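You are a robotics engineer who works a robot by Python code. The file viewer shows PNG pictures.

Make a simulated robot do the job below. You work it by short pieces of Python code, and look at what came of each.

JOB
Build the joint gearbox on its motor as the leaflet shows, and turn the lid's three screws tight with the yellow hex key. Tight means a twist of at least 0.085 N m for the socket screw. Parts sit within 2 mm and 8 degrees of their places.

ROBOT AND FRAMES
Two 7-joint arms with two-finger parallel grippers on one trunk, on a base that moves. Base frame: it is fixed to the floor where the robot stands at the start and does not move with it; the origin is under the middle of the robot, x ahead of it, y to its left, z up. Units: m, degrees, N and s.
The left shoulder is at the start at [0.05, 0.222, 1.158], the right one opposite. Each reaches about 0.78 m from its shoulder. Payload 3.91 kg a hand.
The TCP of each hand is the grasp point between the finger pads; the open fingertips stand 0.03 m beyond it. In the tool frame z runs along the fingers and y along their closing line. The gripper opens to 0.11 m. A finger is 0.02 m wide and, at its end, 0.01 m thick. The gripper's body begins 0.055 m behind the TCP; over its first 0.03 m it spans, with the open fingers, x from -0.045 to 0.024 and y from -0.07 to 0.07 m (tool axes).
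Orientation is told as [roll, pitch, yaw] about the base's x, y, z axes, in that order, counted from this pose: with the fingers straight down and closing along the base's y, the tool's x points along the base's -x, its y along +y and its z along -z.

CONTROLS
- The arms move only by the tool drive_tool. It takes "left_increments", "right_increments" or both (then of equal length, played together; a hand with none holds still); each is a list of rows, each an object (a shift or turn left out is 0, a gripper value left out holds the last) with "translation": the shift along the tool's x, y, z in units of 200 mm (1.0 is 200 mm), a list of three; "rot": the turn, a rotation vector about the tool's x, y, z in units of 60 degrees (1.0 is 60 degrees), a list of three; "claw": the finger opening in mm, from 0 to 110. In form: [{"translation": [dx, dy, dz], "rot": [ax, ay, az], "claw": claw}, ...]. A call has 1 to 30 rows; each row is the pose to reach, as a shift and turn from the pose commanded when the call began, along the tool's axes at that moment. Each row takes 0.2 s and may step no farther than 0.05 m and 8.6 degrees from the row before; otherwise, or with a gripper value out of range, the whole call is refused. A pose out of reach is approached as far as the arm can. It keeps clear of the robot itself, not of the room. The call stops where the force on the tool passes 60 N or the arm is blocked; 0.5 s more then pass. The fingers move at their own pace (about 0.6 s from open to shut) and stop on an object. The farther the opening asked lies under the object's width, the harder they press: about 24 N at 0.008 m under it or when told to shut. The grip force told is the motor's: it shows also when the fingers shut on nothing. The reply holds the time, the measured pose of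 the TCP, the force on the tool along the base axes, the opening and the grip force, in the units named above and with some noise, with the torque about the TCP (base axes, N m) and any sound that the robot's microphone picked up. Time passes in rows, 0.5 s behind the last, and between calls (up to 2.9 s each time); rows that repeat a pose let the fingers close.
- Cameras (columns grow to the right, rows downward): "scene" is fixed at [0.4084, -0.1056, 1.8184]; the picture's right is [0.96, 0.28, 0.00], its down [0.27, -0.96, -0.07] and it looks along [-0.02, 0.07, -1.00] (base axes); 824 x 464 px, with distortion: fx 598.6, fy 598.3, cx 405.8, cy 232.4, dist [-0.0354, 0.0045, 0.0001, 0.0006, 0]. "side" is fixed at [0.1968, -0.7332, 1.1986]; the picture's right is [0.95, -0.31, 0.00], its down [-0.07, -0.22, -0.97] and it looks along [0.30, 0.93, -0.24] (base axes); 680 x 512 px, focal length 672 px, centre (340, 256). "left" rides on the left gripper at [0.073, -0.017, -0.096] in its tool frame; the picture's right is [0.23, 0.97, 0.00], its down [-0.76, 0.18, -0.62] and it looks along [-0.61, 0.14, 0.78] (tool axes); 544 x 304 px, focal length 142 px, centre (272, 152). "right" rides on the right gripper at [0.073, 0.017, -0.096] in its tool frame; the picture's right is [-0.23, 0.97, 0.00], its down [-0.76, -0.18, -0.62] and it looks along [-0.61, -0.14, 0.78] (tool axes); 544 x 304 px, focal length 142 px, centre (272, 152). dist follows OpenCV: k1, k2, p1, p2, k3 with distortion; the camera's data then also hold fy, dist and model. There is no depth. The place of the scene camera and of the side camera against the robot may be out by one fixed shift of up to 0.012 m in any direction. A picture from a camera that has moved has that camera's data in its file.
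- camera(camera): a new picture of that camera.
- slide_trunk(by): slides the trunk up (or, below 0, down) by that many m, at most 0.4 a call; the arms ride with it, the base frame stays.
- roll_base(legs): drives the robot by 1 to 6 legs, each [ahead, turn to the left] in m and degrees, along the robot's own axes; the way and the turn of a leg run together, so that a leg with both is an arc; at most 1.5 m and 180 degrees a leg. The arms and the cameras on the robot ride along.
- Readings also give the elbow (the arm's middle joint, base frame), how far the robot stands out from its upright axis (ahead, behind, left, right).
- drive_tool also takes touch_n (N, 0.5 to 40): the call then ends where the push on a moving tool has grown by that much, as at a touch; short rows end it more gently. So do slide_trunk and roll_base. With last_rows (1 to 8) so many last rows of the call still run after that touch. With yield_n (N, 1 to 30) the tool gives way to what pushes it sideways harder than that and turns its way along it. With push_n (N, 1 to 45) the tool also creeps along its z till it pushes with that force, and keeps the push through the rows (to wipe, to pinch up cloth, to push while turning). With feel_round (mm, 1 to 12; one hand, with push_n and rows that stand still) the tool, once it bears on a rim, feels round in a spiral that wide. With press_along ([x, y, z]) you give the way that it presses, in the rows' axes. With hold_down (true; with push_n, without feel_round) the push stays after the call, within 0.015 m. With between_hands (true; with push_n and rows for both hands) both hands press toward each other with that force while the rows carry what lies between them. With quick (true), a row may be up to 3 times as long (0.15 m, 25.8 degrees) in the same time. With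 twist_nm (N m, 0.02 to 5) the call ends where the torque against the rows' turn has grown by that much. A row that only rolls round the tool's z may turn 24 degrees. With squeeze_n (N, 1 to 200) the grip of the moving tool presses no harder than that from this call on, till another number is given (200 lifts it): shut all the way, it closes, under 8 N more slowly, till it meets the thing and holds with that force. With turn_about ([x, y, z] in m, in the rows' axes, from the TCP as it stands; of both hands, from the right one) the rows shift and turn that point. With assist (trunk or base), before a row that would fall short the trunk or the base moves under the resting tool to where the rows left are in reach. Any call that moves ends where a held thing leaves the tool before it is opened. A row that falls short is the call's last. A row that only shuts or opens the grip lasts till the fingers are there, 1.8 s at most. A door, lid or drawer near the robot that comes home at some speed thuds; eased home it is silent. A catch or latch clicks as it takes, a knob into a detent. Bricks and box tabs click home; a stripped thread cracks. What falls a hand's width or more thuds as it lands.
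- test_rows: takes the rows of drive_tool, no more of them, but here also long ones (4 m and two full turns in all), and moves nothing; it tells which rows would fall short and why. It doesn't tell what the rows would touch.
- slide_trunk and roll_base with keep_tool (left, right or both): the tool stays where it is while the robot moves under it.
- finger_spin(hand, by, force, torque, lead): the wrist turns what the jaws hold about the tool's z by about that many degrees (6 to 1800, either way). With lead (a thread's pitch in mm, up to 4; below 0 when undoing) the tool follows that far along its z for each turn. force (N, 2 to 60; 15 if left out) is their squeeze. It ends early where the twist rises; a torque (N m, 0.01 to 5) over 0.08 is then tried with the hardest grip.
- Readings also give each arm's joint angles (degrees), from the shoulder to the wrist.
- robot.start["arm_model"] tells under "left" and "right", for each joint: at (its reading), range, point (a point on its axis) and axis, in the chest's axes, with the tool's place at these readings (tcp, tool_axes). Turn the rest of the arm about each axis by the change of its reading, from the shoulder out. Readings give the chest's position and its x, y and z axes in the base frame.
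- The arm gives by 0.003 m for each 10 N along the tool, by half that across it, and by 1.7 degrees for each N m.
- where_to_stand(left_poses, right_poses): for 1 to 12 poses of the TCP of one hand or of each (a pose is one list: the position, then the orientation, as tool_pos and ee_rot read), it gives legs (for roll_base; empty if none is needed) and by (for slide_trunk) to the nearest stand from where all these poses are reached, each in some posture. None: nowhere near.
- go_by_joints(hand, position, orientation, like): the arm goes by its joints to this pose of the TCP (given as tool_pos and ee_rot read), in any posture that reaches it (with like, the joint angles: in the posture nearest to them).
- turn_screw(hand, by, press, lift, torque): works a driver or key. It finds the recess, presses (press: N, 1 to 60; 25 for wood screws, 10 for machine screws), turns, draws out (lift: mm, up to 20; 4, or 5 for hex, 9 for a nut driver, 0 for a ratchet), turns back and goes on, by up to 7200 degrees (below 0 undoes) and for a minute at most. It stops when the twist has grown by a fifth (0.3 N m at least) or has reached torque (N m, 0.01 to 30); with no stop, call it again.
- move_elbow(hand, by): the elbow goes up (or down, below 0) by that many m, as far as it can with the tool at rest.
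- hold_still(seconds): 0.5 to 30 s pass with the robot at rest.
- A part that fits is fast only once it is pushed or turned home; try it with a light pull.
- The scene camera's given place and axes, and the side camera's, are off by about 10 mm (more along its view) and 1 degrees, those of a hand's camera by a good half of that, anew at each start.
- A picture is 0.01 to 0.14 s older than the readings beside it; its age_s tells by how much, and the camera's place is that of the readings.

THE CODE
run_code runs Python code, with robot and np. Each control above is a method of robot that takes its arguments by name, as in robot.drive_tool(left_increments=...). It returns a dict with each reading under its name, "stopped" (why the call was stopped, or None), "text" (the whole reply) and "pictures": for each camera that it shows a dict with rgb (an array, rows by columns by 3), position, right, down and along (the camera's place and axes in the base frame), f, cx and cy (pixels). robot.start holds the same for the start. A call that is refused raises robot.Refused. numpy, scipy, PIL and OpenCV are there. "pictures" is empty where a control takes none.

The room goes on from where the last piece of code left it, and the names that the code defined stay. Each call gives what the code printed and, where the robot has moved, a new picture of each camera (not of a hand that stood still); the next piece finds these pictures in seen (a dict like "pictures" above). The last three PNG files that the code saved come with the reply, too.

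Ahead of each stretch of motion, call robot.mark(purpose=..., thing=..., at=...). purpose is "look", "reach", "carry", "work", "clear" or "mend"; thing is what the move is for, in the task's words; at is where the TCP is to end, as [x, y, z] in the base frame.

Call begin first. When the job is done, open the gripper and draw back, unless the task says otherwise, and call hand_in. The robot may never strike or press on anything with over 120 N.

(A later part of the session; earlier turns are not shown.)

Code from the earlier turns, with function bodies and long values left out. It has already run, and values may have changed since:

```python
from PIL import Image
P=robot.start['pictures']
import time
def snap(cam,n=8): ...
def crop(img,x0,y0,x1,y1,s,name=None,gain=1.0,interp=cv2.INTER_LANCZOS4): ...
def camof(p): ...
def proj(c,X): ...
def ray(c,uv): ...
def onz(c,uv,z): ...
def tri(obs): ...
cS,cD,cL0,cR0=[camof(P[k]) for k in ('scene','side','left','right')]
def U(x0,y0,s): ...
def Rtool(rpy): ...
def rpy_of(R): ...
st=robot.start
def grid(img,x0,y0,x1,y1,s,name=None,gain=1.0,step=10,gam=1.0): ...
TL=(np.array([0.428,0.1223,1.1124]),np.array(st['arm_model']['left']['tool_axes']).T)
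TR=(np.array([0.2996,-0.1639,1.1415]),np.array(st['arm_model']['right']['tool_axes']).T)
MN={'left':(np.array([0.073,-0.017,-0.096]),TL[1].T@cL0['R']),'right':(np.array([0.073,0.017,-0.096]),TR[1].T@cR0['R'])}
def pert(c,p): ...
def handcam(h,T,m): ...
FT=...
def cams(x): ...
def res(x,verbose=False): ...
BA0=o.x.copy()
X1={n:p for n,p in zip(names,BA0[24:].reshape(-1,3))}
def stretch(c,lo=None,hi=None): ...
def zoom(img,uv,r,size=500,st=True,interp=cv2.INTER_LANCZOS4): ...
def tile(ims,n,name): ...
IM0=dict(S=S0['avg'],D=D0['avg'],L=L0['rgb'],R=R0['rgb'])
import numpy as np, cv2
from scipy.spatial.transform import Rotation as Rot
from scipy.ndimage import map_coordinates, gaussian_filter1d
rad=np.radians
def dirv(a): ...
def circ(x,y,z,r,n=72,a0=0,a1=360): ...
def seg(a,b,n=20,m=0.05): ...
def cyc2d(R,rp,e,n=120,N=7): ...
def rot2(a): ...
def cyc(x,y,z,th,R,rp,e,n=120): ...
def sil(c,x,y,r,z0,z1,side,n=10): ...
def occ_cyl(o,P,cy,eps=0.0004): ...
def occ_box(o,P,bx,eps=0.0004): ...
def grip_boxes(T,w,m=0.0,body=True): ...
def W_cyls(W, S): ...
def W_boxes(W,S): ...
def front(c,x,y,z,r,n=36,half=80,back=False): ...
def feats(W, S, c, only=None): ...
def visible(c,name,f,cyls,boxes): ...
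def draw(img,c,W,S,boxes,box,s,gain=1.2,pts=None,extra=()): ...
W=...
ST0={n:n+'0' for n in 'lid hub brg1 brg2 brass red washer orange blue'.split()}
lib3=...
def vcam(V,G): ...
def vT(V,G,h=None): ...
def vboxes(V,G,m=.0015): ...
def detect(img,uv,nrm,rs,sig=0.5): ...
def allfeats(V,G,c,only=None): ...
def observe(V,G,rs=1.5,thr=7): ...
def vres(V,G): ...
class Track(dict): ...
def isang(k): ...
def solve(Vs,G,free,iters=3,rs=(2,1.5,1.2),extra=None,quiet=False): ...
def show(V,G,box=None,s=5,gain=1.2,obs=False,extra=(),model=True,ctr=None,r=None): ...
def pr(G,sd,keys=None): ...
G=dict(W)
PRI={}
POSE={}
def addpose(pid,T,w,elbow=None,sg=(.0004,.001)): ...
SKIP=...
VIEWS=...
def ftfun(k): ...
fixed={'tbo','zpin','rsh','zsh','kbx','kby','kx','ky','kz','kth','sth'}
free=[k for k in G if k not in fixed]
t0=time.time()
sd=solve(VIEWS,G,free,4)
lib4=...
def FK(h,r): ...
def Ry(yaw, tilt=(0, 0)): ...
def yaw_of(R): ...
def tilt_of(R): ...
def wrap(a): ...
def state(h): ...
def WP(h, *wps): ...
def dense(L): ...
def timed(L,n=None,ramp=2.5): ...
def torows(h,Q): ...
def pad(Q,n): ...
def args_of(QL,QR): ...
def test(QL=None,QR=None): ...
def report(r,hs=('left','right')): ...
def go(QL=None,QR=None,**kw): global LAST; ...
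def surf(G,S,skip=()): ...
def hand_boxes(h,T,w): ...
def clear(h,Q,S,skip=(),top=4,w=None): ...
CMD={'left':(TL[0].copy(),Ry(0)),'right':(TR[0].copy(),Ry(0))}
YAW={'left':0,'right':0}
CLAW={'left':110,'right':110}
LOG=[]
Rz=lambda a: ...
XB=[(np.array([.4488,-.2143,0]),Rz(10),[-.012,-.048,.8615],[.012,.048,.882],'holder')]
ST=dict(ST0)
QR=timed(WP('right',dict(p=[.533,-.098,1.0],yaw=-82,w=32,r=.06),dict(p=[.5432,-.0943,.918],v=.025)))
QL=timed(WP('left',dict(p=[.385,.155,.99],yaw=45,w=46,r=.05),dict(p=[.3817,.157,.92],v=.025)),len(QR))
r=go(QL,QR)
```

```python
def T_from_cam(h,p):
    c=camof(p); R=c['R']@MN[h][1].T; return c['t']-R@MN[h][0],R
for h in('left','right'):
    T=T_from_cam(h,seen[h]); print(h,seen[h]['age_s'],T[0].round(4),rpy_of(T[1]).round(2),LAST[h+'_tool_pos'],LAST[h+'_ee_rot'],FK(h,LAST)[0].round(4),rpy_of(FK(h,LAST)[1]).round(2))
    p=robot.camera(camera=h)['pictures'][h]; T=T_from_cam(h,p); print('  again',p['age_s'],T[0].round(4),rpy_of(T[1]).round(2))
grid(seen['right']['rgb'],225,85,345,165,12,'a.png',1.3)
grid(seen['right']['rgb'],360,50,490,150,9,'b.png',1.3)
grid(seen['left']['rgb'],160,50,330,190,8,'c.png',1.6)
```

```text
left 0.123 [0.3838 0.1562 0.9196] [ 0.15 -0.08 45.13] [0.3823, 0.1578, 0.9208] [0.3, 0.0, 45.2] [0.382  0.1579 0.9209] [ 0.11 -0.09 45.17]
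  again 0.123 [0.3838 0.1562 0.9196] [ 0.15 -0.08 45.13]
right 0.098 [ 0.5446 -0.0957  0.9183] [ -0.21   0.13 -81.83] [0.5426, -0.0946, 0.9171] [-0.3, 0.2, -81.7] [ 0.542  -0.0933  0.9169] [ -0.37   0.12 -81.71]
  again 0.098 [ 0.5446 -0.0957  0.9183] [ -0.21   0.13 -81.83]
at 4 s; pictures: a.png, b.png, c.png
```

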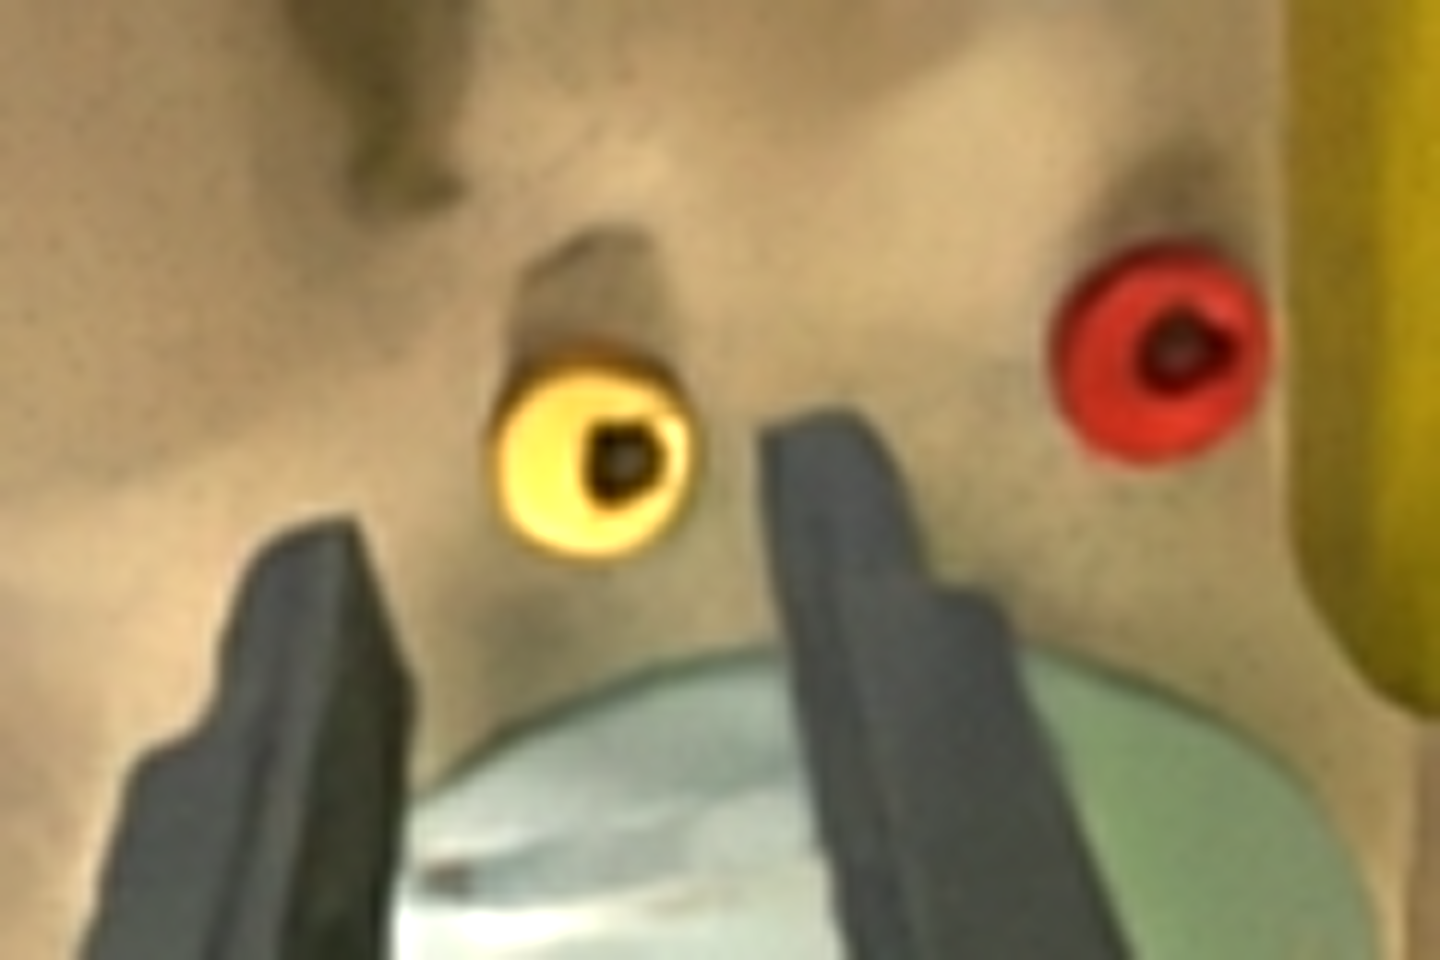

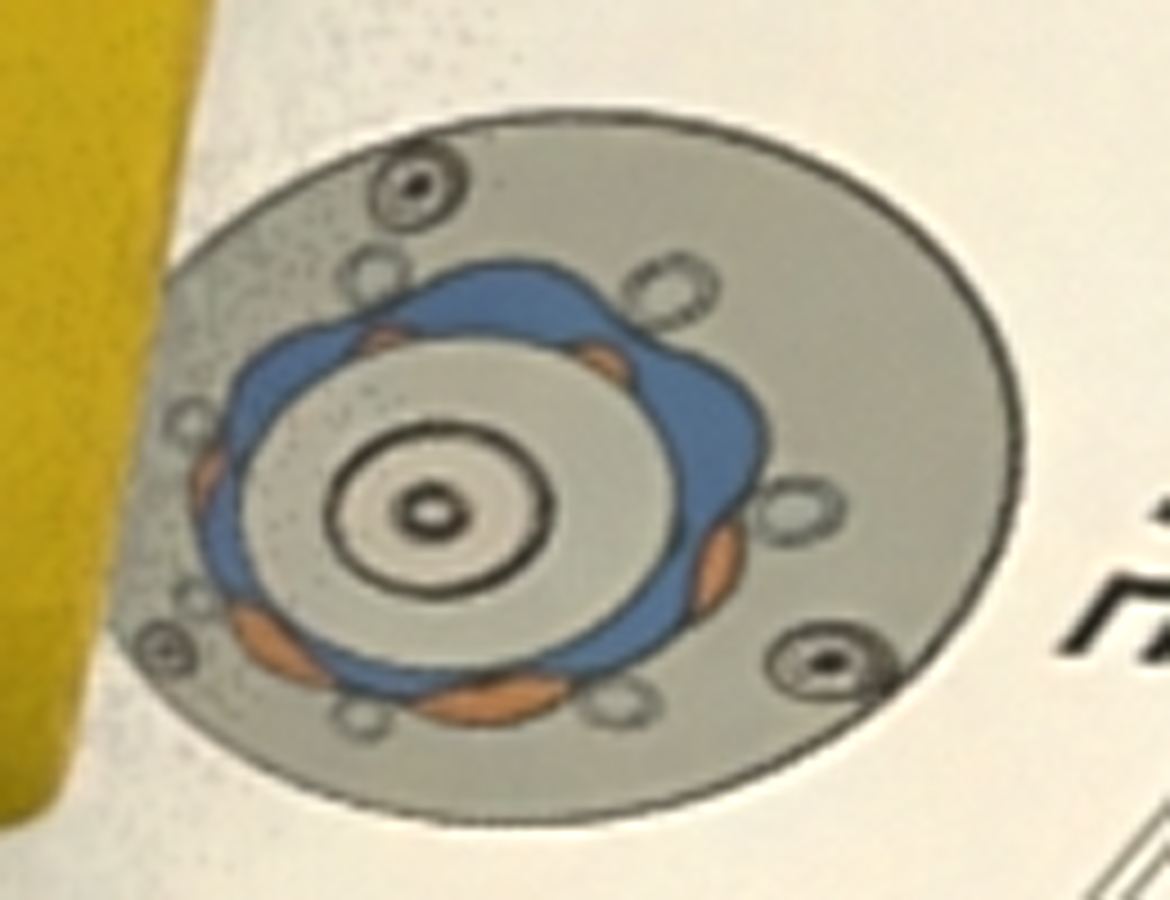

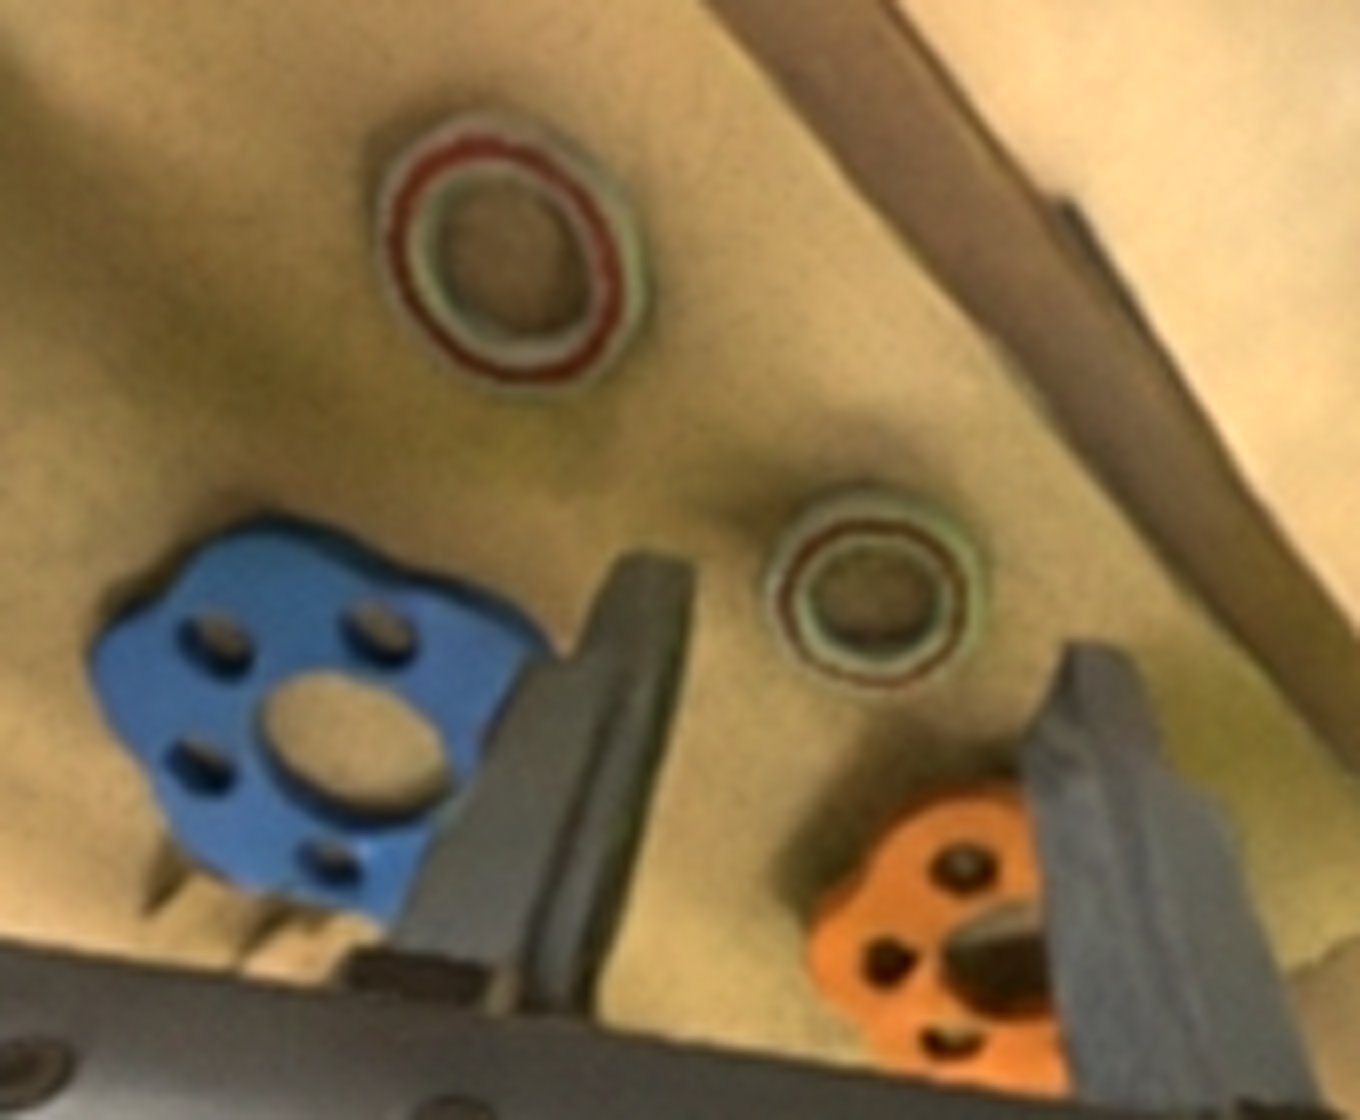

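```python
lib5=r'''
NP=[0]; CUR={}; RAW={}
def finfeat(V,G,c,only):
    F={}
    for h,pid in V['pose'].items():
        if h!=V['kind'] or V.get('nofin'): continue
        t,R=vT(V,G,h); w=POSE[pid]['w']+G['fin_dw']
        for s in(1,-1):
            y=s*w/2; hx=G['fin_hx']; zt=G['fin_z']
            camy=(c['t']-t)@R[:,1]
            if (camy-y)*s<-.004:   # inner face seen
                L={'far':([-hx,y,zt-.002],[-hx,y,-.02],16),'tip':([-hx+.002,y,zt],[hx-.002,y,zt],8)}
            elif (camy-y)*s>.003: L={'near':([hx,y,zt-.002],[hx,y,-.02],16)}
            else: L={}
            L['end']=([hx,y+s*.001,zt],[hx,y+s*.005,zt],4)
            for k,(a,b,n) in L.items():
                nm='fin%d%s'%(s,k)
                if only is None or nm in only: F[nm]=(*seg(t+R@np.array(a),t+R@np.array(b),n),'fin')
    return F
def addviews(tag,S,r=None,pics=None,hands=('left','right'),cams_=('scene','side','left','right'),nofin=(),xf=(),wtrue={}):
    r=r or LAST; pics=pics or seen; out=[]
    for h in hands:
        pid=h[0]+tag; Tr=(np.array(r[h+'_tool_pos']),Rtool(r[h+'_ee_rot']))
        RAW[pid]=dict(read=Tr,fk=FK(h,r),cam=T_from_cam(h,pics[h]) if h in pics else None,cmd=CMD[h],F=r[h+'_force'],q=r[h+'_joint angles'])
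        addpose(pid,Tr,wtrue.get(h,r[h+'_width']),r[h+'_elbow'],sg=(.001,.003)); CUR[h]=pid
    for k,kk in(('scene','S'),('side','D'),('left','left'),('right','right')):
        if k in pics and k in cams_ and (kk in 'SD' or kk in hands):
            V=dict(id=kk[0].upper()+tag,kind=kk,img=pics[k]['rgb'],S=dict(S),pose=dict(CUR),xf=list(xf)+([finfeat] if kk not in 'SD' and kk not in nofin else [])); out.append(V); VW[V['id']]=V
    return out
def poserep(pid):
    h='left' if pid[0]=='l' else 'right'; T=vT(dict(pose={h:pid},kind=h),G)
    s=f"{pid} vis {(T[0]*1e3).round(1)} yaw {yaw_of(T[1]):.2f} tilt {tilt_of(T[1]).round(2)}"
    for k in('read','cam','fk','cmd'):
        X=RAW[pid].get(k)
        if X is not None: s+=f" |{k} {((X[0]-T[0])*1e3).round(1)} {np.degrees(Rot.from_matrix(X[1]@T[1].T).as_rotvec()).round(2)}"
    print(s); return T
def rect(V,G,c0,z,r=.02,size=500,st=True,gain=1.):
    c=vcam(V,G); a=(np.arange(size)+.5)/size*2*r-r; X,Y=np.meshgrid(c0[0]+a,c0[1]-a)   # x right, y up
    uv=proj(c,np.stack([X,Y,np.full_like(X,z)],-1))-.5
    o=cv2.remap(np.asarray(V['img'],np.float32),uv[...,0].astype(np.float32),uv[...,1].astype(np.float32),cv2.INTER_LANCZOS4)
    return stretch(o) if st else np.clip(o*gain,0,255).astype(np.uint8)
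def ov(im,c0,r,pts,col=(0,255,255)):
    im=np.ascontiguousarray(im); n=im.shape[0]
    for p in pts: cv2.circle(im,(int(((p[0]-c0[0]+r)/(2*r)*n-.5)*16),int(((c0[1]-p[1]+r)/(2*r)*n-.5)*16)),20,col,-1,cv2.LINE_AA,4)
    return im
'''
open('lib5.py','w').write(lib5); exec(lib5)
VW={V['id']:V for V in VIEWS}
G.update(fin_dw=0.,fin_hx=.0095,fin_z=.030); PRI.update(fin_dw=(0,.0005),fin_hx=(.01,.0007),fin_z=(.03,.0004))
RAW['l0']=dict(read=(np.array(st['left_tool_pos']),Rtool(st['left_ee_rot'])),cam=T_from_cam('left',P['left']),fk=FK('left',st))
RAW['r0']=dict(read=(np.array(st['right_tool_pos']),Rtool(st['right_ee_rot'])),cam=T_from_cam('right',P['right']),fk=FK('right',st))
for k in('L0','R0'): VW[k]['xf']=[finfeat]
VW['L0']['pts']=[]; VW['R0']['pts']=[]
V1=addviews('1',ST); VIEWS+=V1
for V in V1: 
    if V['kind']=='D': V['skip']=('board1','board2','lid','washer')
pk=lambda *pids:[p+'_%d'%i for p in pids for i in range(6)]
sd=solve([VW['L1'],VW['R1']],G,pk('l1','r1'),3,rs=(4,2.5,1.5)); pr(G,sd)
Image.fromarray(show(VW['R1'],G,(0,0,400,200),4,1.4)).save('a.png')
Image.fromarray(show(VW['L1'],G,(0,0,400,200),4,1.6)).save('b.png')
```

```text
it 0 [('L1', 654, 1.11), ('R1', 438, 1.85)]
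it 1 [('L1', 638, 0.73), ('R1', 429, 1.32)]
it 2 [('L1', 594, 0.58), ('R1', 417, 0.9)]
l1_0=-0.79(0.09) l1_1=-1.50(0.09) l1_2=0.93(0.10) l1_3=-4.53(0.97) l1_4=0.69(0.69) l1_5=-3.21(0.73) r1_0=-1.77(0.07) r1_1=0.55(0.05) r1_2=0.93(0.09) r1_3=-5.24(0.88) r1_4=1.94(0.97) r1_5=-3.58(0.59)
at 4 s; pictures: a.png, b.png
```

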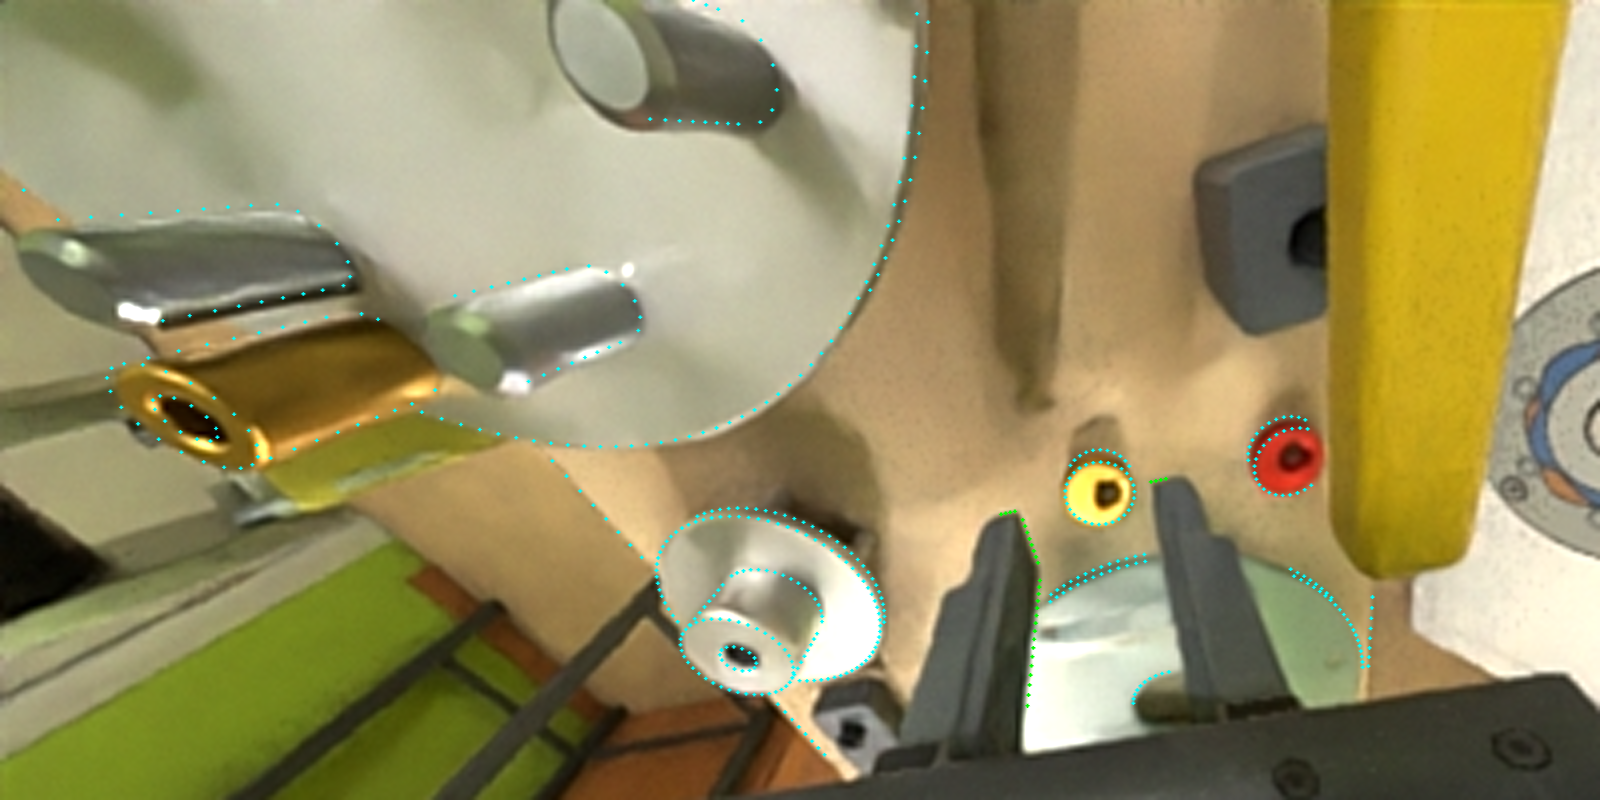

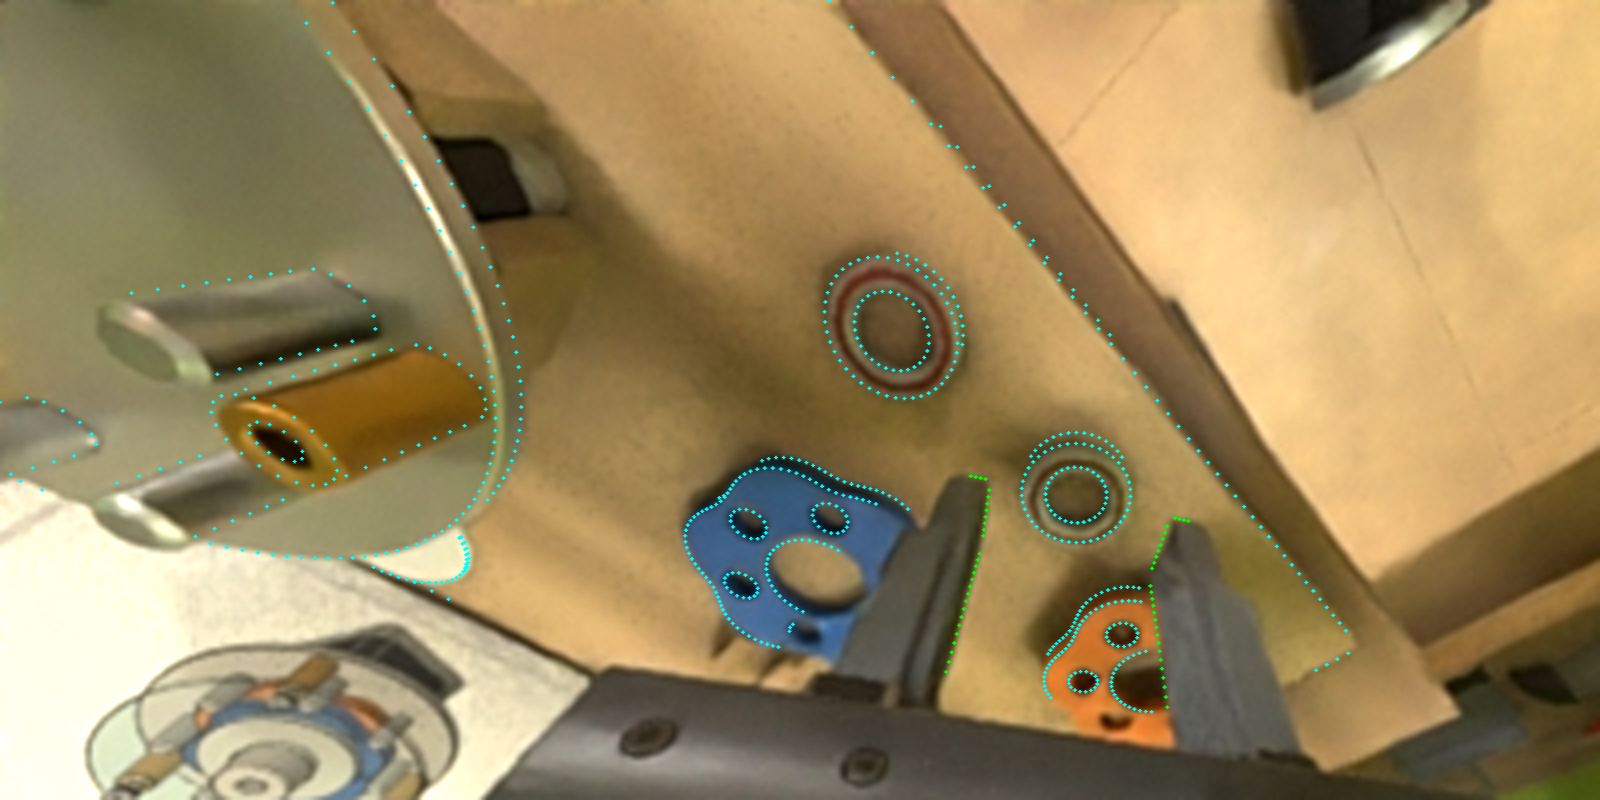

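```python
lib3=open('lib3.py').read()
lib3=lib3.replace("m,stg=detect(img,uv[v],nr[v],rs); ok=stg>thr; idx=np.where(v)[0][ok]",
"""ppm=np.linalg.norm(proj(c,f[0]+1e-3*np.cross(f[1],(f[0]-c['t'])/np.linalg.norm(f[0]-c['t'],axis=1,keepdims=True)))-uv,axis=1)
        w=w*.35/np.hypot(.3,.22*ppm); ridge=n.endswith('_r')
        m,stg=(detect_r if ridge else detect)(img,uv[v],nr[v],rs*max(1,np.median(ppm[v])*.6)); ok=stg>thr; idx=np.where(v)[0][ok]""")
lib3+=r'''
def detect_r(img,uv,nrm,rs):
    s=np.arange(-rs-1.5,rs+1.51,0.125); q=uv[:,None,:]+s[None,:,None]*nrm[:,None,:]-0.5
    prof=cv2.remap(img,q[...,0].astype(np.float32),q[...,1].astype(np.float32),cv2.INTER_CUBIC,borderMode=cv2.BORDER_REPLICATE)
    g=gaussian_filter1d(prof[...,0]*.6-prof[...,1]*1.6,.6/.125,axis=1,order=2,mode='nearest')/-.125**2
    sc=np.where(np.abs(s)<=rs,g*np.exp(-.5*(s/rs)**2),-1e9); i=np.clip(sc.argmax(1),1,len(s)-2)
    g2=np.where(np.abs(s[None]-s[i][:,None])<.6,g,-1e9); i=np.clip(g2.argmax(1),1,len(s)-2)
    return uv+s[i][:,None]*nrm,g[np.arange(len(uv)),i]
'''
open('lib3.py','w').write(lib3); exec(lib3)
lib2=open('lib2.py').read()
lib2=lib2.replace("cyl(n,x,y,W['Rbo'],z-W['tb'],z,44,sides=False); add(n+'_h',lambda:circ(x,y,z,W['Rbi'],30),n)","add(n+'_r',lambda:circ(x,y,z,W['Rseal'],48),n)")
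open('lib2.py','w').write(lib2); exec(lib2)
G['Rseal']=.0125
for k in 'Rbo Rbi tb fin_dw'.split(): fixed.add(k)
for pid in('l0','r0'):
    for i in range(6): PRI[pid+'_%d'%i]=(0,.0008 if i<3 else .002)
VW['D1']['skip']+=('orange','blue'); VW['D0']['skip']=('blue',)
free=[k for k in G if k not in fixed]
sd=solve(VIEWS,G,free,5,rs=(2.5,2,1.5,1.3)); pr(G,sd)
for p_ in('l0','r0','l1','r1'): poserep(p_)
ims=[]
for n in('brass','red'):
    c0=(G[n+'0x'],G[n+'0y'])
    for v in('R1','S0'): ims.append(ov(rect(VW[v],G,c0,G[n+'0z'],.014,560),c0,.014,np.vstack([circ(*c0,0,G['Rc'],24)[0],[[*c0,0]]])))
tile(ims,2,'a.png')
```

```text
it 0 [('S0', 1001, 0.31), ('D0', 1316, 0.39), ('L0', 1655, 0.44), ('R0', 1262, 0.38), ('S1', 677, 0.33), ('D1', 726, 0.38), ('L1', 611, 0.39), ('R1', 465, 0.85)]
it 1 [('S0', 995, 0.31), ('D0', 1303, 0.4), ('L0', 1646, 0.43), ('R0', 1250, 0.36), ('S1', 677, 0.33), ('D1', 716, 0.37), ('L1', 607, 0.37), ('R1', 451, 0.69)]
it 2 [('S0', 989, 0.29), ('D0', 1278, 0.39), ('L0', 1629, 0.41), ('R0', 1243, 0.33), ('S1', 672, 0.32), ('D1', 709, 0.36), ('L1', 601, 0.35), ('R1', 444, 0.6)]
it 3 [('S0', 989, 0.29), ('D0', 1268, 0.38), ('L0', 1605, 0.4), ('R0', 1237, 0.33), ('S1', 671, 0.32), ('D1', 697, 0.37), ('L1', 593, 0.36), ('R1', 439, 0.61)]
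it 4 [('S0', 989, 0.29), ('D0', 1266, 0.39), ('L0', 1604, 0.4), ('R0', 1236, 0.33), ('S1', 671, 0.31), ('D1', 698, 0.36), ('L1', 596, 0.37), ('R1', 439, 0.6)]
bx=489.50(0.46) by=15.40(0.45) bth=9.82(0.08) bw=114.18(0.21) bl=278.71(0.51) zb=860.53(0.55) gx=470.32(0.43) gy=12.47(0.41) gth=-80.39(0.09) Rp=62.65(0.12) zp=922.42(0.48) tp=5.51(0.09) Rr=42.86(0.09) rpin=4.82(0.03) Rs=54.95(0.11) rs=6.32(0.03) zs=947.01(0.47) rsoh=2.79(0.09) Rl=62.88(0.12) tl=3.55(0.16) rl=14.87(0.17) Rf=30.70(0.07) tf=4.49(0.13) Rb=14.45(0.06) hb=20.48(0.10) rhh=4.43(0.16) Rc=9.52(0.09) tc=6.59(0.68) Rw=21.30(0.08) tw=0.89(0.28) rpd=5.70(0.07) e=2.26(0.06) td=7.11(0.16) rdb=15.85(0.10) Rh=25.51(0.11) rdh=5.44(0.07) lid0x=564.77(0.57) lid0y=-173.57(0.57) lid0z=879.22(0.53) hub0x=446.23(0.45) hub0y=-114.60(0.46) hub0z=904.33(0.50) brg10x=397.14(0.44) brg10y=96.71(0.45) brg10z=869.16(0.54) brg20x=383.85(0.48) brg20y=158.86(0.52) brg20z=870.65(0.56) brass0x=543.65(0.52) brass0y=-95.33(0.52) brass0z=866.00(0.68) red0x=596.61(0.59) red0y=-90.34(0.53) red0z=867.12(0.71) washer0x=575.21(0.54) washer0y=52.71(0.48) washer0z=863.55(0.56) orange0x=396.83(0.53) orange0y=229.91(0.61) orange0z=877.57(0.54) blue0x=472.20(0.49) blue0y=137.81(0.48) blue0z=868.30(0.55) blue0th=-27.85(0.21) orange0th=-2.97(0.28) S_0=11.50(1.27) S_1=0.41(1.17) S_2=-0.76(3.65) S_3=6.29(1.10) S_4=20.41(1.34) S_5=4.70(1.48) S_f=-0.55(3.65) D_0=2.17(1.34) D_1=-5.32(2.11) D_2=-11.08(0.89) D_3=-1.15(0.46) D_4=1.48(0.54) D_5=-15.25(1.49) D_f=-0.94(2.26) left_0=2.69(0.24) left_1=4.07(0.24) left_2=-2.39(0.42) left_3=3.41(1.31) left_4=-1.37(1.74) left_5=8.16(1.49) left_f=1.25(1.41) right_0=0.94(0.24) right_1=-0.26(0.27) right_2=0.71(0.42) right_3=-1.36(1.43) right_4=-11.23(1.73) right_5=9.99(1.58) right_f=-4.24(1.21) l0_0=0.13(0.48) l0_1=0.05(0.46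) l0_2=-0.15(0.48) l0_3=-1.25(1.31) l0_4=0.18(1.64) l0_5=-0.48(1.43) r0_0=-0.01(0.56) r0_1=0.63(0.54) r0_2=-0.36(0.50) r0_3=2.24(1.41) r0_4=-0.38(1.66) r0_5=2.11(1.45) fin_hx=9.38(0.07) fin_z=29.60(0.32) l1_0=0.20(0.49) l1_1=-1.91(0.45) l1_2=0.53(0.47) l1_3=-1.28(1.71) l1_4=-0.45(1.61) l1_5=-1.59(1.55) r1_0=-0.52(0.52) r1_1=0.89(0.45) r1_2=0.46(0.48) r1_3=-0.81(1.89) r1_4=0.92(1.75) r1_5=-1.48(1.63) Rseal=12.85(0.04)
l0 vis [ 428.1  122.3 1112.2] yaw 0.01 tilt [-0.09  0.02] |read [-0.4 -0.   0.5] [ 0.09 -0.02  0.09] |cam [ 0.4 -0.9  0. ] [ 0.07 -0.01  0.03] |fk [ 0.1  0.4 -0. ] [ 0.1  -0.06  0.08]
r0 vis [ 299.6 -163.3 1141.1] yaw 0.13 tilt [ 0.13 -0.02] |read [-0.6 -0.6  0.4] [-0.03  0.02 -0.13] |cam [ 1.3 -1.   0.8] [-0.13  0.02 -0.12] |fk [ 0.  -0.4  0.2] [-0.13  0.   -0.17]
l1 vis [382.5 155.9 921.3] yaw 45.11 tilt [0.14 0.19] |read [-0.2  1.9 -0.5] [0.07 0.03 0.09] |cam [ 1.3  0.3 -1.7] [ 0.02 -0.14  0.02] |fk [-0.5  2.  -0.5] [ 0.   -0.18  0.06] |cmd [-0.8  1.1 -1.3] [-0.14 -0.19 -0.11]
r1 vis [542.1 -93.7 917.6] yaw -81.78 tilt [0.11 0.38] |read [ 0.5 -0.9 -0.5] [ 0.05 -0.05  0.08] |cam [ 2.5 -2.   0.7] [-0.01 -0.16 -0.05] |fk [-0.   0.5 -0.6] [-0.04  0.01  0.08] |cmd [ 1.1 -0.6  0.4] [-0.11 -0.38 -0.22]
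at 4 s; pictures: a.png
```

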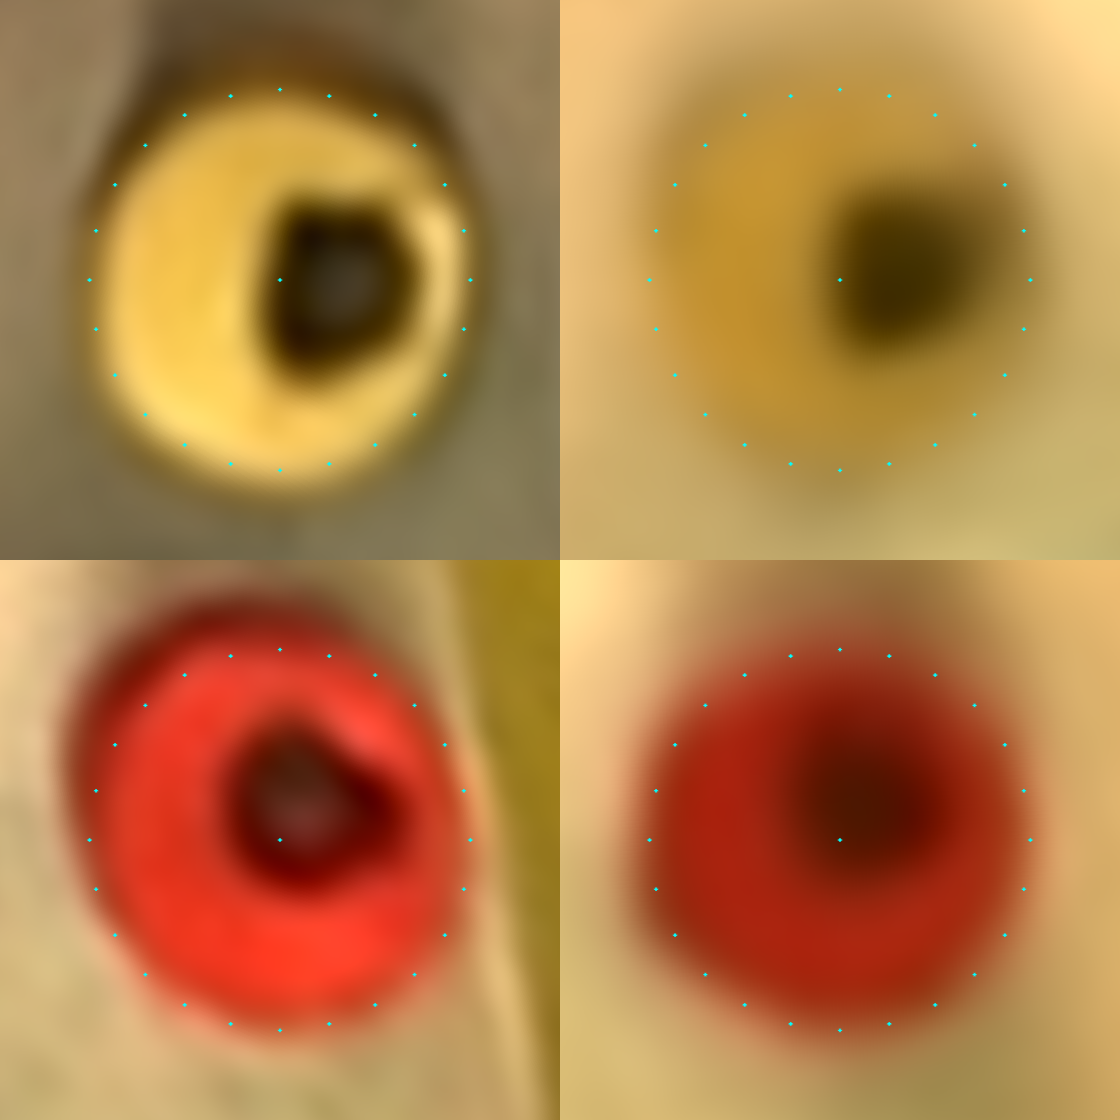

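```python
def shut(Q,w=0,n=1):
    q=Q[-1].copy(); q[6]=w; return np.vstack([Q]+[q]*n)
pR=np.array([.54365+.0011,-.09533-.0006,.8935+.0002]); pL=np.array([.38385-.0008,.15886+.0011,.893-.001])
QR=timed(WP('right',dict(p=pR,w=28,v=.012)),4); QL=timed(WP('left',dict(p=pL,w=42,v=.012)),4)
print(clear('right',QR,ST,('brass',)),clear('left',QL,ST,('brg2',)))
robot.mark(purpose='reach',thing='brass cam (right hand) and first bearing (left hand)',at=pR.tolist())
r=go(shut(QL),shut(QR),squeeze_n=14)
```

```text
[('key', 1.7, 'row', 3, 'box', 6), ('lid', 7.0, 'row', 3, 'box', 0), ('so0', 26.7, 'row', 2, 'box', 7), ('plate', 47.9, 'row', 3, 'box', 5)] [('orange', 9.5, 'row', 3, 'box', 0), ('brg1', 17.2, 'row', 1, 'box', 3), ('so1', 37.5, 'row', 2, 'box', 6)]
t 5.6 stopped: None
left pos [0.3823 0.1605 0.8925] rpy [0.3, 0.0, 45.2] F [0.0, 0.4, -0.4] M [0.0, 0.01, 0.03] w 0.031 g 13.8 | meas-cmd [-0.8  0.5  0.5] [0.21 0.21 0.2 ] fk-cmd [-1.7  1.7 -0.1] q [85.6, 45.6, -99.5, 115.6, -98.3, 80.2, -63.8]
right pos [ 0.5452 -0.0957  0.8944] rpy [0.2, -0.1, -82.1] F [0.5, -0.5, 1.2] M [0.05, -0.05, -0.04] w 0.0186 g 12.9 | meas-cmd [0.5 0.2 0.7] [-0.07 -0.21 -0.1 ] fk-cmd [-0.5  2.   1.3] q [87.1, 17.3, -99.5, 65.2, -88.4, 79.3, -49.9]
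  > left joints allow a turn about the tool's z of: [110.0, -240.0]
  > right joints allow a turn about the tool's z of: [220.0, -120.0]
at 6 s; pictures: scene, right, left, side
```

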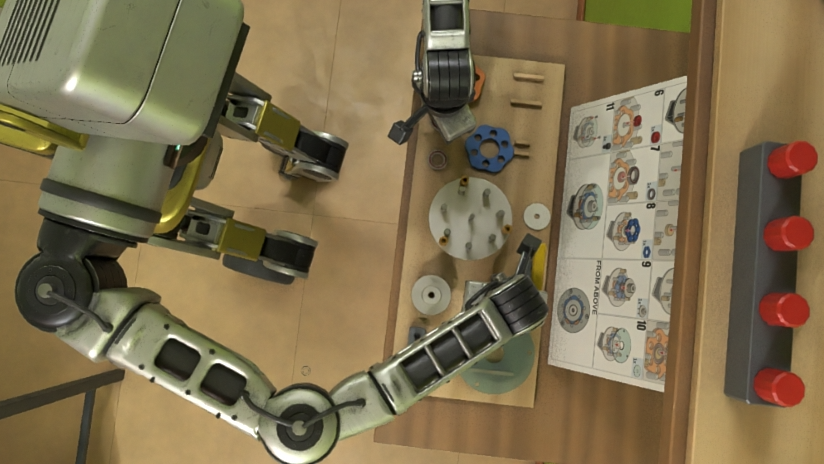

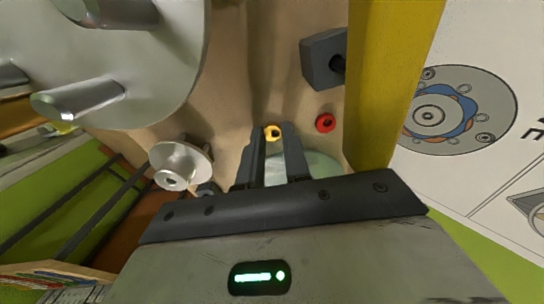

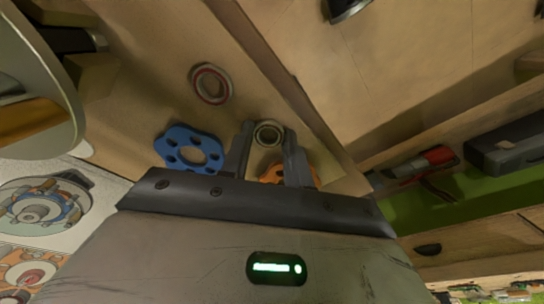

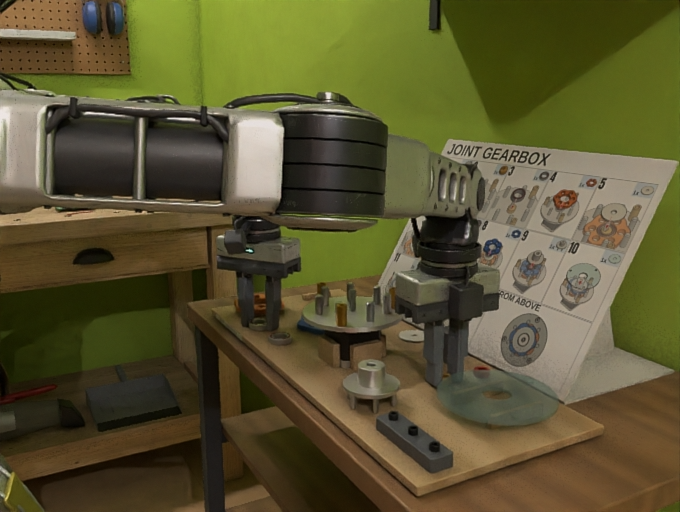

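```python
ST['brass']=None; ST['brg2']=None
V2=addviews('2',ST,cams_=('left','right'),nofin=('left','right')); VIEWS+=V2
sd=solve(V2,G,pk('l2','r2'),4,rs=(4,2.5,1.5,1.3))
Tl=poserep('l2'); Tr=poserep('r2')
a=show(VW['R2'],G,(0,0,400,200),4,1.4); b=show(VW['L2'],G,(0,0,400,200),4,1.6)
Image.fromarray(np.vstack([a,b])).save('a.png')
tile([zoom(VW['R2']['img'],(273,137),24,600),zoom(VW['L2']['img'],(269,137),28,600),
 ov(rect(VW['R2'],G,Tr[0],.868,.014,600),Tr[0],.014,np.vstack([circ(*Tr[0],.0097,24)[0],[Tr[0]]])),ov(rect(VW['L2'],G,Tl[0],.869,.02,600),Tl[0],.02,np.vstack([circ(*Tl[0],.01285,24)[0],[Tl[0]]]))],2,'b.png')
```

```text
it 0 [('L2', 369, 0.42), ('R2', 320, 0.68)]
it 1 [('L2', 361, 0.38), ('R2', 321, 0.55)]
it 2 [('L2', 359, 0.35), ('R2', 317, 0.49)]
it 3 [('L2', 360, 0.36), ('R2', 316, 0.48)]
l2 vis [383.3 159.  892.4] yaw 45.23 tilt [0.27 0.12] |read [-1.   1.5  0.1] [-0.06  0.09 -0.03] |cam [-0.6  0.6 -1.4] [ 0.08 -0.09  0.05] |fk [-1.9  2.7 -0.4] [-0.07 -0.03 -0.01] |cmd [-0.2  1.  -0.4] [-0.27 -0.12 -0.23]
r2 vis [544.1 -94.6 894.7] yaw -82.12 tilt [-0.05 -0.19] |read [ 1.1 -1.1 -0.3] [-0.02 -0.02  0.02] |cam [ 0.7 -0.4 -0.1] [-0.02 -0.12 -0.05] |fk [0.2 0.7 0.3] [ 0.   -0.07  0.02] |cmd [ 0.7 -1.3 -1. ] [0.05 0.19 0.12]
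at 6 s; pictures: a.png, b.png
```

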